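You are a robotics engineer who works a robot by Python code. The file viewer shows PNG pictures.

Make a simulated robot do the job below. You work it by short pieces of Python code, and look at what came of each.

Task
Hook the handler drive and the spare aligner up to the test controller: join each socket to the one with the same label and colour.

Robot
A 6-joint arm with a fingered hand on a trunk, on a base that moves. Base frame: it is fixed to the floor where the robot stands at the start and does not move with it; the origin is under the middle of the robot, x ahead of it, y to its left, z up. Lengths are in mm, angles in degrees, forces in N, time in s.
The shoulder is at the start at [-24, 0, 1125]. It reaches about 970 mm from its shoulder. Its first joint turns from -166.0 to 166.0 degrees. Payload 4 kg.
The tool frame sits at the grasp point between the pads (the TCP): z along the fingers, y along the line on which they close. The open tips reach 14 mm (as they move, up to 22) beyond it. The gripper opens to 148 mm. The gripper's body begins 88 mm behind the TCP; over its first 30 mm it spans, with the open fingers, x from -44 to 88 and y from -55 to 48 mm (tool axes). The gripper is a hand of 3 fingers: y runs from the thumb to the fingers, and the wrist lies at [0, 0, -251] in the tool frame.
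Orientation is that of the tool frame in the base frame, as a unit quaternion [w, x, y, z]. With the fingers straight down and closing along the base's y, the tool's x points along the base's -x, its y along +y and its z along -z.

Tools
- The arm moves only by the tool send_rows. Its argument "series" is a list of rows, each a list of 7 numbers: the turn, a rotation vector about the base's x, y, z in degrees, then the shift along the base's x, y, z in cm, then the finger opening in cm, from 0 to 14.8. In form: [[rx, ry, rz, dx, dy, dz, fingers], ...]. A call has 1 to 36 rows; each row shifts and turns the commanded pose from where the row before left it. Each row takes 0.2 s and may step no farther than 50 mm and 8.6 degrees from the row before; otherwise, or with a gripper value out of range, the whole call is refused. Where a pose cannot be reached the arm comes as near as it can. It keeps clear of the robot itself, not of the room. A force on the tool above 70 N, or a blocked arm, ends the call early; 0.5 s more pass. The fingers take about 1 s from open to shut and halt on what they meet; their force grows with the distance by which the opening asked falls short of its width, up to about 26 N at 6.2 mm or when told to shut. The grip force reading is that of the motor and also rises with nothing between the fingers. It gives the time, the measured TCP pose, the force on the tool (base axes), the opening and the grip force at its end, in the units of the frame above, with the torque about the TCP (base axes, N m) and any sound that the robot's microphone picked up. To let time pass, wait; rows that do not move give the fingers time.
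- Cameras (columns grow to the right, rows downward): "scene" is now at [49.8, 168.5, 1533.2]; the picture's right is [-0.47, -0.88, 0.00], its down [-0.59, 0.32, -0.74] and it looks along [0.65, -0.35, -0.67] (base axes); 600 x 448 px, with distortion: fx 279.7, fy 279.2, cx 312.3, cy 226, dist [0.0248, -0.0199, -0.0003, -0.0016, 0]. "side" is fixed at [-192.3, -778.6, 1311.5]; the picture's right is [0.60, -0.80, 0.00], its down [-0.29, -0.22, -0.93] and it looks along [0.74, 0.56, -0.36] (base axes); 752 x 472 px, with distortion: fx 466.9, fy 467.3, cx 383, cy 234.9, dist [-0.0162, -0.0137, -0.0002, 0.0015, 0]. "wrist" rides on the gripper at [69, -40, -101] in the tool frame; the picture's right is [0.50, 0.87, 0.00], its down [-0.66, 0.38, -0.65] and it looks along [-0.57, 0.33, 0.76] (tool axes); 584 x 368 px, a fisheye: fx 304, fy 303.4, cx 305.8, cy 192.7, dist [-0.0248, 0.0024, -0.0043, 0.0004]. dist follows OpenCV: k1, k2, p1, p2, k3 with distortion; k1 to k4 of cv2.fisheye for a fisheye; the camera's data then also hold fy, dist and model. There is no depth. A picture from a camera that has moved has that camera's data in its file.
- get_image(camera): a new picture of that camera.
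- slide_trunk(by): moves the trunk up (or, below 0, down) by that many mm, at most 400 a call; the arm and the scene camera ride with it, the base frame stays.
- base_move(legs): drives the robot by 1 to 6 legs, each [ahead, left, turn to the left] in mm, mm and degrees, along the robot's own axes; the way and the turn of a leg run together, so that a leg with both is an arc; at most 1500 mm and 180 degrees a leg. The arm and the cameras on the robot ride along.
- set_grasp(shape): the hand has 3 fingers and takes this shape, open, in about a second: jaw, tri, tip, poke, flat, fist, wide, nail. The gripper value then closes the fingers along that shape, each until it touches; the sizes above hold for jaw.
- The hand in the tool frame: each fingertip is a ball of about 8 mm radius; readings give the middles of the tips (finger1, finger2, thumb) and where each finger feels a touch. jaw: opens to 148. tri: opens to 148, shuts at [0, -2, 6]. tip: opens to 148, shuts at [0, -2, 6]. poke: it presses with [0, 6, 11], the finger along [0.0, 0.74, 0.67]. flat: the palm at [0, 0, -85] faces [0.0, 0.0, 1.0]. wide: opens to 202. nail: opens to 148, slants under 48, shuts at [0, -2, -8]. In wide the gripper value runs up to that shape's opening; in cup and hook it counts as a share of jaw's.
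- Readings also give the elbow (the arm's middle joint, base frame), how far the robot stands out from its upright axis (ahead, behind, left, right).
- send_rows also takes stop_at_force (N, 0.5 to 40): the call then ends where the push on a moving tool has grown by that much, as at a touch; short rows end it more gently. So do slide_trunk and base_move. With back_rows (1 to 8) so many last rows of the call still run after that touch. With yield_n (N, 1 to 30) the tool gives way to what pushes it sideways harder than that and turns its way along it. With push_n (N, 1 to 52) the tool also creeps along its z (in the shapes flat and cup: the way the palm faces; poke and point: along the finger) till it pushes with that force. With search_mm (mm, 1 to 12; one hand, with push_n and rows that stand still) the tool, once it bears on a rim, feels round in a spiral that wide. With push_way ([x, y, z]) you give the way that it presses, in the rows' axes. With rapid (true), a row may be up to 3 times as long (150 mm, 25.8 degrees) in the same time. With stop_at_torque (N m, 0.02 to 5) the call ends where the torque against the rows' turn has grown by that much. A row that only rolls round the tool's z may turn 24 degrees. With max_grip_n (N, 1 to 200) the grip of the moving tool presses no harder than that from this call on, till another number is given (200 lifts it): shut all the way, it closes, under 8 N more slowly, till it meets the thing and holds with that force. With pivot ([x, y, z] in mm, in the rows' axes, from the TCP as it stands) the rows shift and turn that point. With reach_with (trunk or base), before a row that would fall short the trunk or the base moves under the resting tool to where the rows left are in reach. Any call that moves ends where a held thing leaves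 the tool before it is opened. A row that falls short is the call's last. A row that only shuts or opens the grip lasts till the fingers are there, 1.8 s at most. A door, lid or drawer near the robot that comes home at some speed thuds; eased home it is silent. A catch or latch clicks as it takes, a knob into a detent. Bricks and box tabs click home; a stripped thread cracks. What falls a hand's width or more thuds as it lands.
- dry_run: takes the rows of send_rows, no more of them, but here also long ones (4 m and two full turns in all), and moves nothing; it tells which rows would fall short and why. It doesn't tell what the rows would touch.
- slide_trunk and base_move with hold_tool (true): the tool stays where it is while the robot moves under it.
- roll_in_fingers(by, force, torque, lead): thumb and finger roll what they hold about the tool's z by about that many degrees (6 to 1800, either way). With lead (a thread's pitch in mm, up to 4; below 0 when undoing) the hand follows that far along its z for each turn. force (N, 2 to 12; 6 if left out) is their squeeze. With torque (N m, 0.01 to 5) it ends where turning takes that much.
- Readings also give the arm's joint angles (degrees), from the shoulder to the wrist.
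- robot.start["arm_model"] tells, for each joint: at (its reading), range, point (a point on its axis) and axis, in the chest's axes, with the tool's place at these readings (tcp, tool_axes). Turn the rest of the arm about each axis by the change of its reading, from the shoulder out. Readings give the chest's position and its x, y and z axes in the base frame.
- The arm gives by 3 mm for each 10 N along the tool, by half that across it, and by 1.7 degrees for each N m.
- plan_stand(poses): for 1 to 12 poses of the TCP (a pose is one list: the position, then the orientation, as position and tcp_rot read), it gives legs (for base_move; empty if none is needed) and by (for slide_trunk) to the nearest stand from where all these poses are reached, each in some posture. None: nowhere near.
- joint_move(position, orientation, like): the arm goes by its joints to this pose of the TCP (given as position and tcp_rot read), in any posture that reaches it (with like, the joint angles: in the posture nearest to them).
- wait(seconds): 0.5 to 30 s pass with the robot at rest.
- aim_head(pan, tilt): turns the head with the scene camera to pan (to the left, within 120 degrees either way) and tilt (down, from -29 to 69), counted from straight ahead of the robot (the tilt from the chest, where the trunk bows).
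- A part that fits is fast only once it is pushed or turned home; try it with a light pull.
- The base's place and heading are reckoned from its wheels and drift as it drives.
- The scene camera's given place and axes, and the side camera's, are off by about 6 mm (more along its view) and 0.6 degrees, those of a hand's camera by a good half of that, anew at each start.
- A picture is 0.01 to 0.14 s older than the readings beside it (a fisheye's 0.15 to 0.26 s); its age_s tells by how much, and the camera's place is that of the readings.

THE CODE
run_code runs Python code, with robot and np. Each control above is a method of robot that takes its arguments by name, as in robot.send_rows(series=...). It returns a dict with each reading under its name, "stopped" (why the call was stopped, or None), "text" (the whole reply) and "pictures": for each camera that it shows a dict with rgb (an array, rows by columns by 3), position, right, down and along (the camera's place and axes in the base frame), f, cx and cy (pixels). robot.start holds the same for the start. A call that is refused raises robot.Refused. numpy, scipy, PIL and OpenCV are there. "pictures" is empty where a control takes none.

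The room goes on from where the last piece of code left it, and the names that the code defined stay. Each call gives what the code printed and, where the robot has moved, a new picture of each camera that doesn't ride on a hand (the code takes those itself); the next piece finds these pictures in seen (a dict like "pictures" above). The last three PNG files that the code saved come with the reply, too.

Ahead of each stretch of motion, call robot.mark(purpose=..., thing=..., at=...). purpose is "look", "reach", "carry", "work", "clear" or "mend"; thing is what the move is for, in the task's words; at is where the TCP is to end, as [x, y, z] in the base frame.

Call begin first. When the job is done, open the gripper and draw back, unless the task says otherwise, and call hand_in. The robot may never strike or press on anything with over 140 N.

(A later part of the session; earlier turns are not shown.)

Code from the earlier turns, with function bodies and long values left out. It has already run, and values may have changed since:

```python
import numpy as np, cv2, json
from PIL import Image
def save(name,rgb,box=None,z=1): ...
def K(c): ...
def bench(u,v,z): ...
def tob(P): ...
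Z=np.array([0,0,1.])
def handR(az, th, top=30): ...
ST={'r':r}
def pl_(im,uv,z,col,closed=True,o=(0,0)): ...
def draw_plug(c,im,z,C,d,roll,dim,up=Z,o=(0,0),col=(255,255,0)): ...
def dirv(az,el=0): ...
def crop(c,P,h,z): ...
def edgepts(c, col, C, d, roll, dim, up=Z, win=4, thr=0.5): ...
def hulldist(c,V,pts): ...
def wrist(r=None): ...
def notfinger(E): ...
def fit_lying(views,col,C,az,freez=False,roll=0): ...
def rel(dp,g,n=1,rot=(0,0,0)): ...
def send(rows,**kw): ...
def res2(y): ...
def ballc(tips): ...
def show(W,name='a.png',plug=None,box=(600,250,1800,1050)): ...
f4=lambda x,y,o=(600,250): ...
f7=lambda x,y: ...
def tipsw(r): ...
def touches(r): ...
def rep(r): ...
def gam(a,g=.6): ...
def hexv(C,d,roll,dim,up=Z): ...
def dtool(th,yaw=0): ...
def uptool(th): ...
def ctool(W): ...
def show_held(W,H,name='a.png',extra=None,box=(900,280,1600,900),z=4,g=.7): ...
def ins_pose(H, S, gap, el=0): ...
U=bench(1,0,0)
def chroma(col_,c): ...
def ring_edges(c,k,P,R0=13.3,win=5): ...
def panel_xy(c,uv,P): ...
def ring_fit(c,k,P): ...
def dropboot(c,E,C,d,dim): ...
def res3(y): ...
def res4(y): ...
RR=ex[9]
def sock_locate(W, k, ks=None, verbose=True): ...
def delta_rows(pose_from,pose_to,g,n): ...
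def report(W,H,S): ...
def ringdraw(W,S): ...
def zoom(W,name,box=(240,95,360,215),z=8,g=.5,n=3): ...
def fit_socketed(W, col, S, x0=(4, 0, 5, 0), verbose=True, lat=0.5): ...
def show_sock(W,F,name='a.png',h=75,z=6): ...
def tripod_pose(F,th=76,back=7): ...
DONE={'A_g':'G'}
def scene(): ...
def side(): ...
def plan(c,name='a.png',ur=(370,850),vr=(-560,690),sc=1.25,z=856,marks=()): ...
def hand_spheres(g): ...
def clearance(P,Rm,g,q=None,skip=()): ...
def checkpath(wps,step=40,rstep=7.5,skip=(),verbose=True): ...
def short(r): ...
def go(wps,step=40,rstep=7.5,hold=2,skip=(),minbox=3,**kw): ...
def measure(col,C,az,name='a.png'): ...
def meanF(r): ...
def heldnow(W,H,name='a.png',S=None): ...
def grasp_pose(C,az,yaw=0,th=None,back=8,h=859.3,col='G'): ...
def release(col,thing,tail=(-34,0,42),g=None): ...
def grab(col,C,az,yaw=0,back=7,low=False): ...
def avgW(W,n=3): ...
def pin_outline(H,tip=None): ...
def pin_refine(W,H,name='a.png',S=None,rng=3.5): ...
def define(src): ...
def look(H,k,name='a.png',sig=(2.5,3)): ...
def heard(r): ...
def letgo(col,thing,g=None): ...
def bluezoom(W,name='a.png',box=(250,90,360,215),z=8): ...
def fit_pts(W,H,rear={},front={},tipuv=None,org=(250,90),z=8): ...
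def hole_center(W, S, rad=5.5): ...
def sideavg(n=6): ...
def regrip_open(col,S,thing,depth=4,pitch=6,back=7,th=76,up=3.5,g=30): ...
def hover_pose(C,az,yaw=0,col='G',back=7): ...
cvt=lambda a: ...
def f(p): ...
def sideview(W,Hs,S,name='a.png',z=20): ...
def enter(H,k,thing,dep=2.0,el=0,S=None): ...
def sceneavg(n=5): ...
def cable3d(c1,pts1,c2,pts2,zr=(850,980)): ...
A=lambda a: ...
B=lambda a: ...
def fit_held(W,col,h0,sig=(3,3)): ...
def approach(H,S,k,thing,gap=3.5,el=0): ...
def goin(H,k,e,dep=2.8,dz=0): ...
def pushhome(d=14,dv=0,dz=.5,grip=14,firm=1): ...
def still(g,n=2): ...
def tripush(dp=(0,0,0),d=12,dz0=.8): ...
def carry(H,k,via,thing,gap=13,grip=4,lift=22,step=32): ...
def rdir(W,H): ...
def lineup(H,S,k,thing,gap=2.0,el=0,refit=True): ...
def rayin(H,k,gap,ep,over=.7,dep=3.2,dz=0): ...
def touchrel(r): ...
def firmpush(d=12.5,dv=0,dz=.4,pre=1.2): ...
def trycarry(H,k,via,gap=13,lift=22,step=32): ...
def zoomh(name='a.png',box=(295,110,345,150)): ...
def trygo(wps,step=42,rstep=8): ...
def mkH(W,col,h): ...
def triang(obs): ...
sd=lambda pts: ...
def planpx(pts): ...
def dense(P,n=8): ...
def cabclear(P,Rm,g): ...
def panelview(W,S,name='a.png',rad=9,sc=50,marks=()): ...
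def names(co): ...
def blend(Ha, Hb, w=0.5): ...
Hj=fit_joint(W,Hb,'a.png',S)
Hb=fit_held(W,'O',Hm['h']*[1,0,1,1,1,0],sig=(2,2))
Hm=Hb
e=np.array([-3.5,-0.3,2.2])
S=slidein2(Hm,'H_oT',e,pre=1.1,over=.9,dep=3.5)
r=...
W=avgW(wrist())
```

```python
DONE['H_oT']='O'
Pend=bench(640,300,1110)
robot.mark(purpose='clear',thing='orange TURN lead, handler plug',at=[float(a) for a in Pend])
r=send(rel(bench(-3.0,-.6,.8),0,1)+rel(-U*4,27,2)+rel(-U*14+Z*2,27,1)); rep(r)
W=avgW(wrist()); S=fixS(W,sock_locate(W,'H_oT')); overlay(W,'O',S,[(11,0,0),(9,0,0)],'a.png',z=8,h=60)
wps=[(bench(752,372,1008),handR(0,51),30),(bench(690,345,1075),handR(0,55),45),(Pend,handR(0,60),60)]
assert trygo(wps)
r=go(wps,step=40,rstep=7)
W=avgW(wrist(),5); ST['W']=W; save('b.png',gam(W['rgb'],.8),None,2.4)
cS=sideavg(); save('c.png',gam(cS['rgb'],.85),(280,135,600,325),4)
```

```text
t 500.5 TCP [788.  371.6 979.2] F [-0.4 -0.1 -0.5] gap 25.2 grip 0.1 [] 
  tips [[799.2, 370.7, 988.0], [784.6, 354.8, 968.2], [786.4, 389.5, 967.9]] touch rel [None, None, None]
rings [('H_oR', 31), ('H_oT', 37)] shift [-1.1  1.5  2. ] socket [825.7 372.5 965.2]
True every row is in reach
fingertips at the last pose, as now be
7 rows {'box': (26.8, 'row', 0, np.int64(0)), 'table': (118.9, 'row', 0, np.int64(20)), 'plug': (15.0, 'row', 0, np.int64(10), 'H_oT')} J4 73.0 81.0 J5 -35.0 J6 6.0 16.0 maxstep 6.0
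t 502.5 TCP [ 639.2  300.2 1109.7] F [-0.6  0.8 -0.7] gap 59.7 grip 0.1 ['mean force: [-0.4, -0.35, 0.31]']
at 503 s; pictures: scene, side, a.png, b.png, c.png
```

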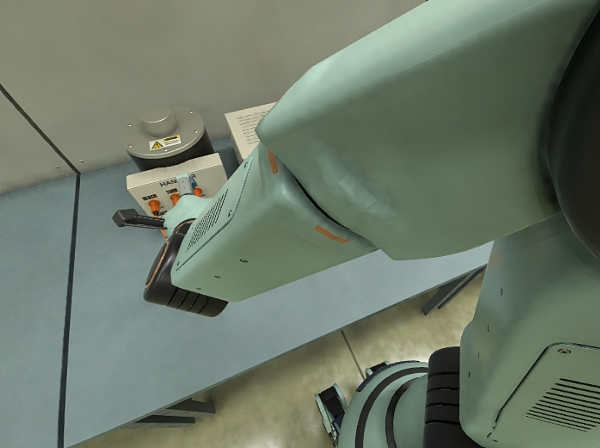

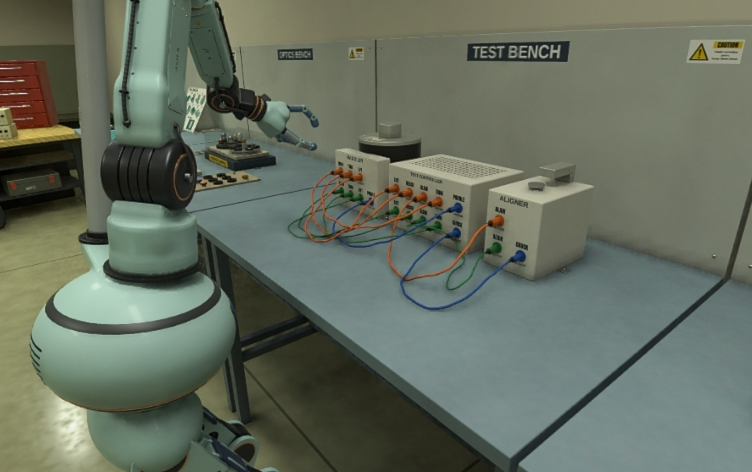

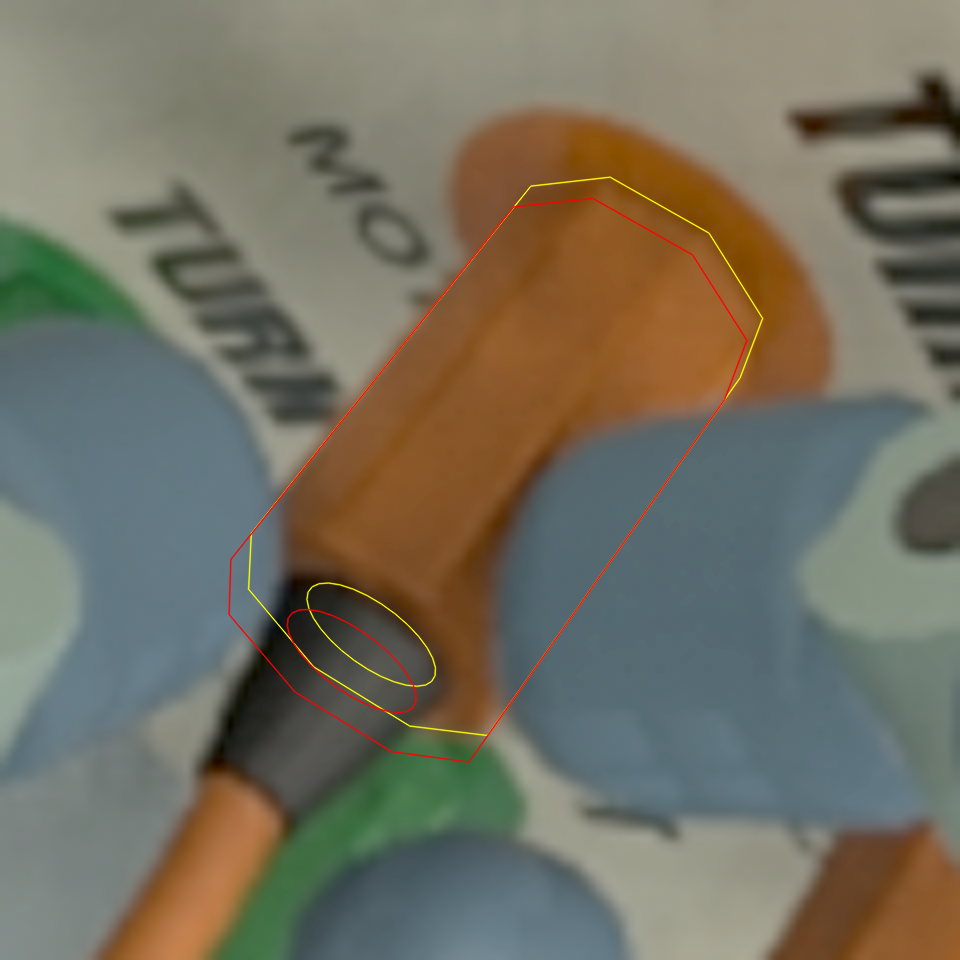

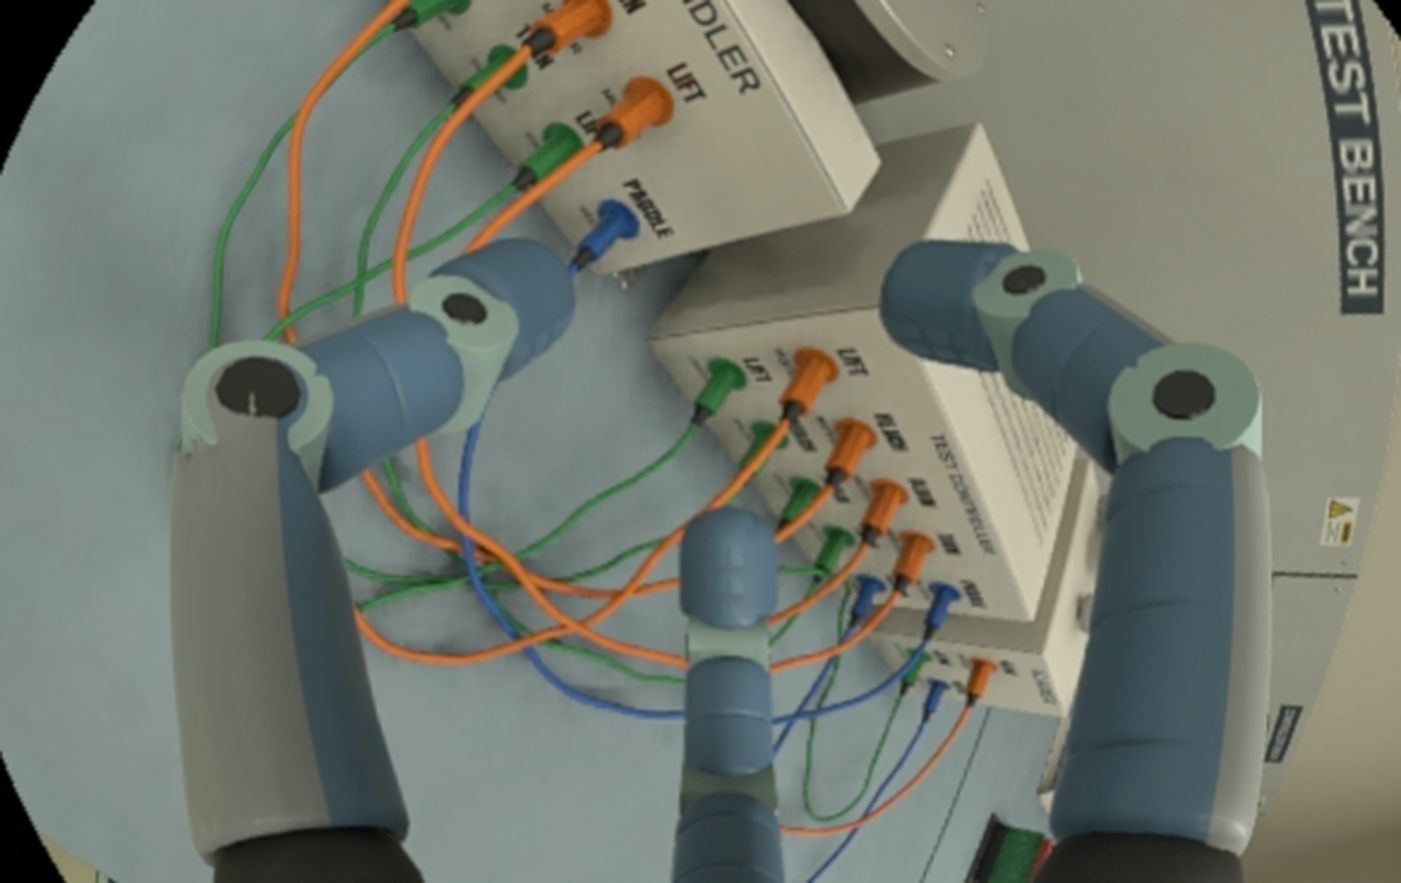

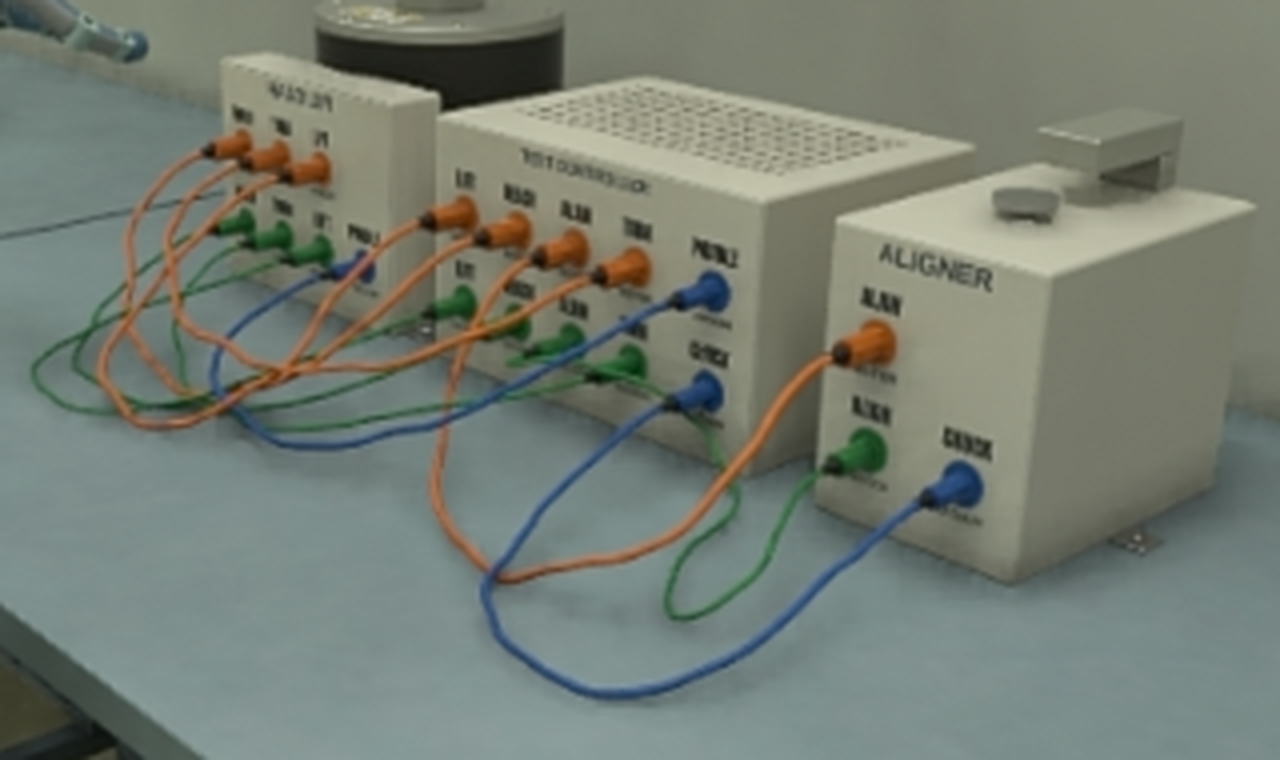

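```python
cS=sideavg(10)
a=gam(cS['rgb'],.75)
A=np.array(Image.fromarray(a.astype(np.uint8)).crop((322,160,382,210)).resize((600,500),Image.LANCZOS)); B=np.array(Image.fromarray(a.astype(np.uint8)).crop((380,180,540,270)).resize((889,500),Image.LANCZOS))
save('a.png',np.hstack([A,B]))
s0=robot.start['pictures']['side']['rgb']; save('b.png',np.vstack([s0,cS['rgb']]),None,1.3)
Wr=np.rot90(gam(ST['W']['rgb'],.7).astype(np.uint8)[0:330,190:450],1); save('c.png',Wr,None,4)
print(len(DONE),sorted(DONE))
```

```text
20 ['A_bC', 'A_g', 'A_o', 'C_bC', 'C_bP', 'C_gA', 'C_gL', 'C_gR', 'C_gT', 'C_oA', 'C_oL', 'C_oR', 'C_oT', 'H_bP', 'H_gL', 'H_gR', 'H_gT', 'H_oL', 'H_oR', 'H_oT']
at 503 s; pictures: a.png, b.png, c.png
```

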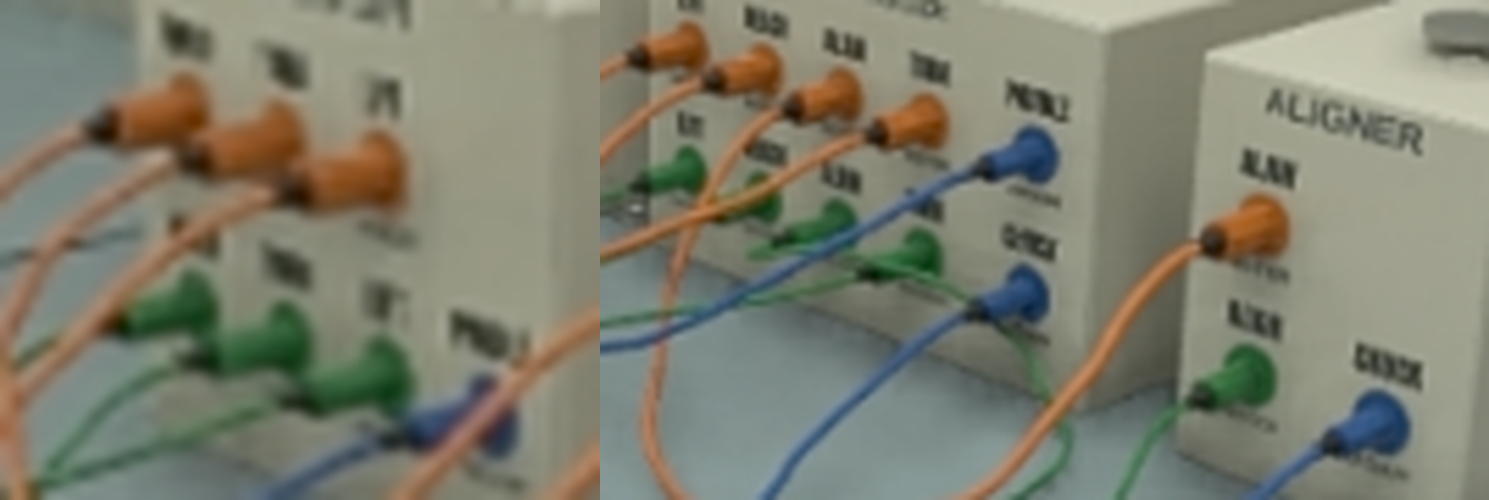

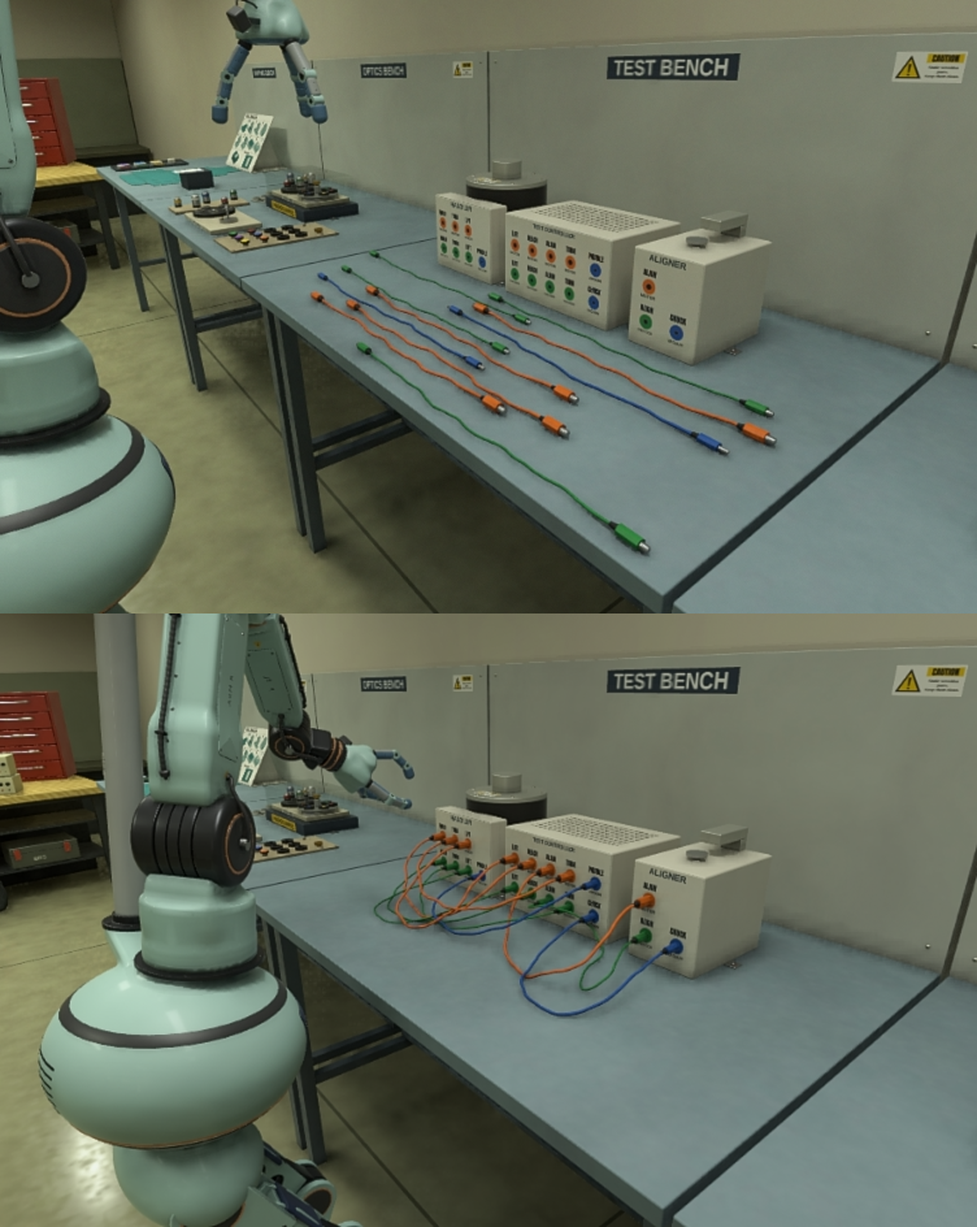

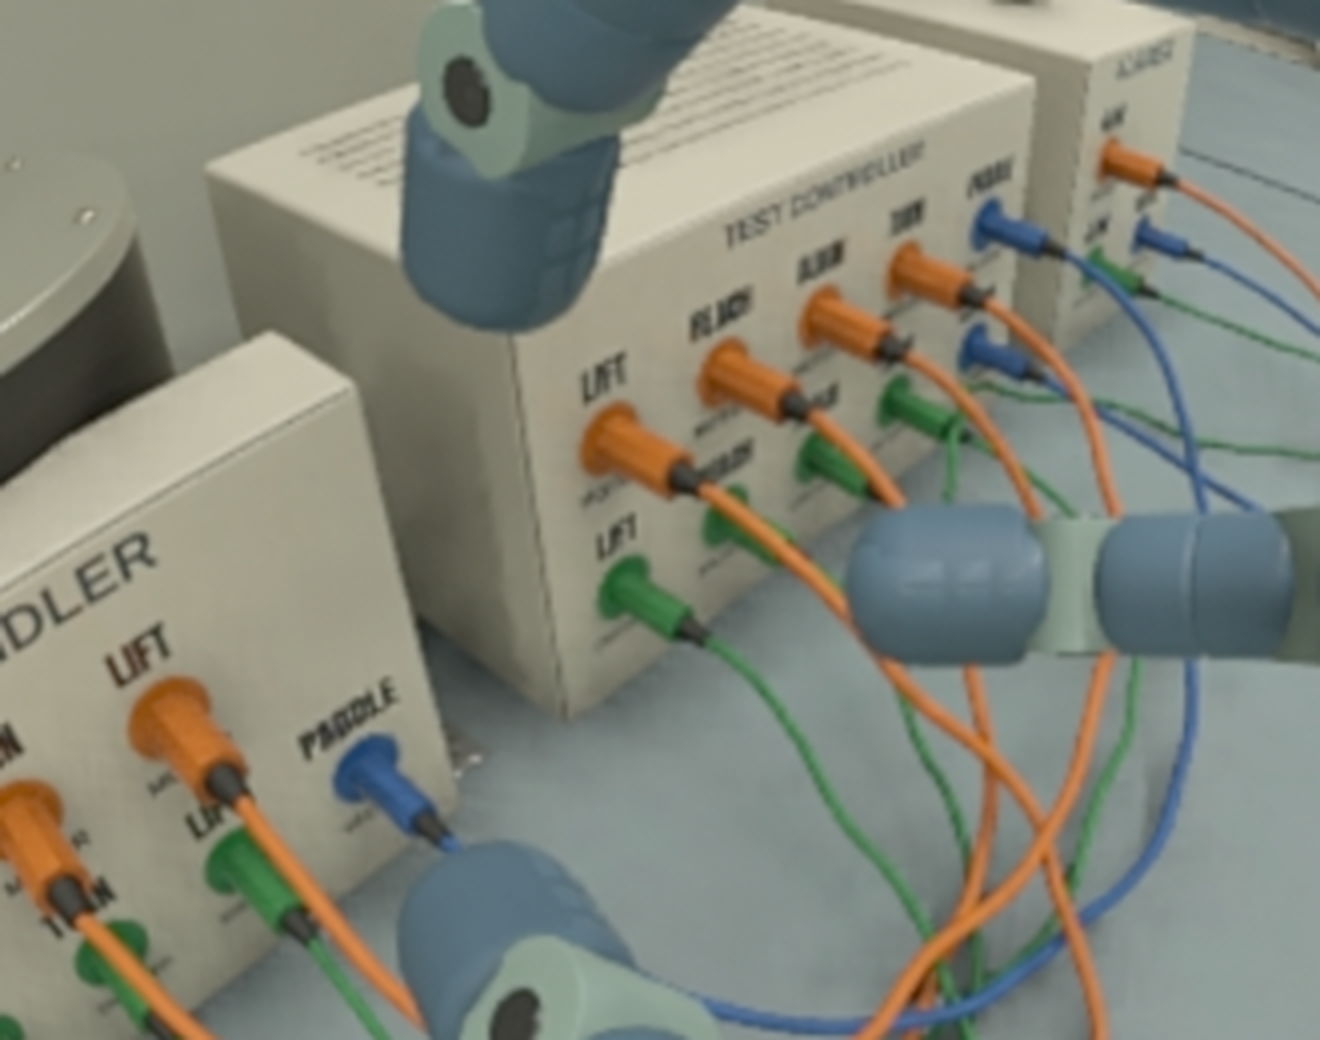

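Request:
hand_in()

```text
Handed in.
```

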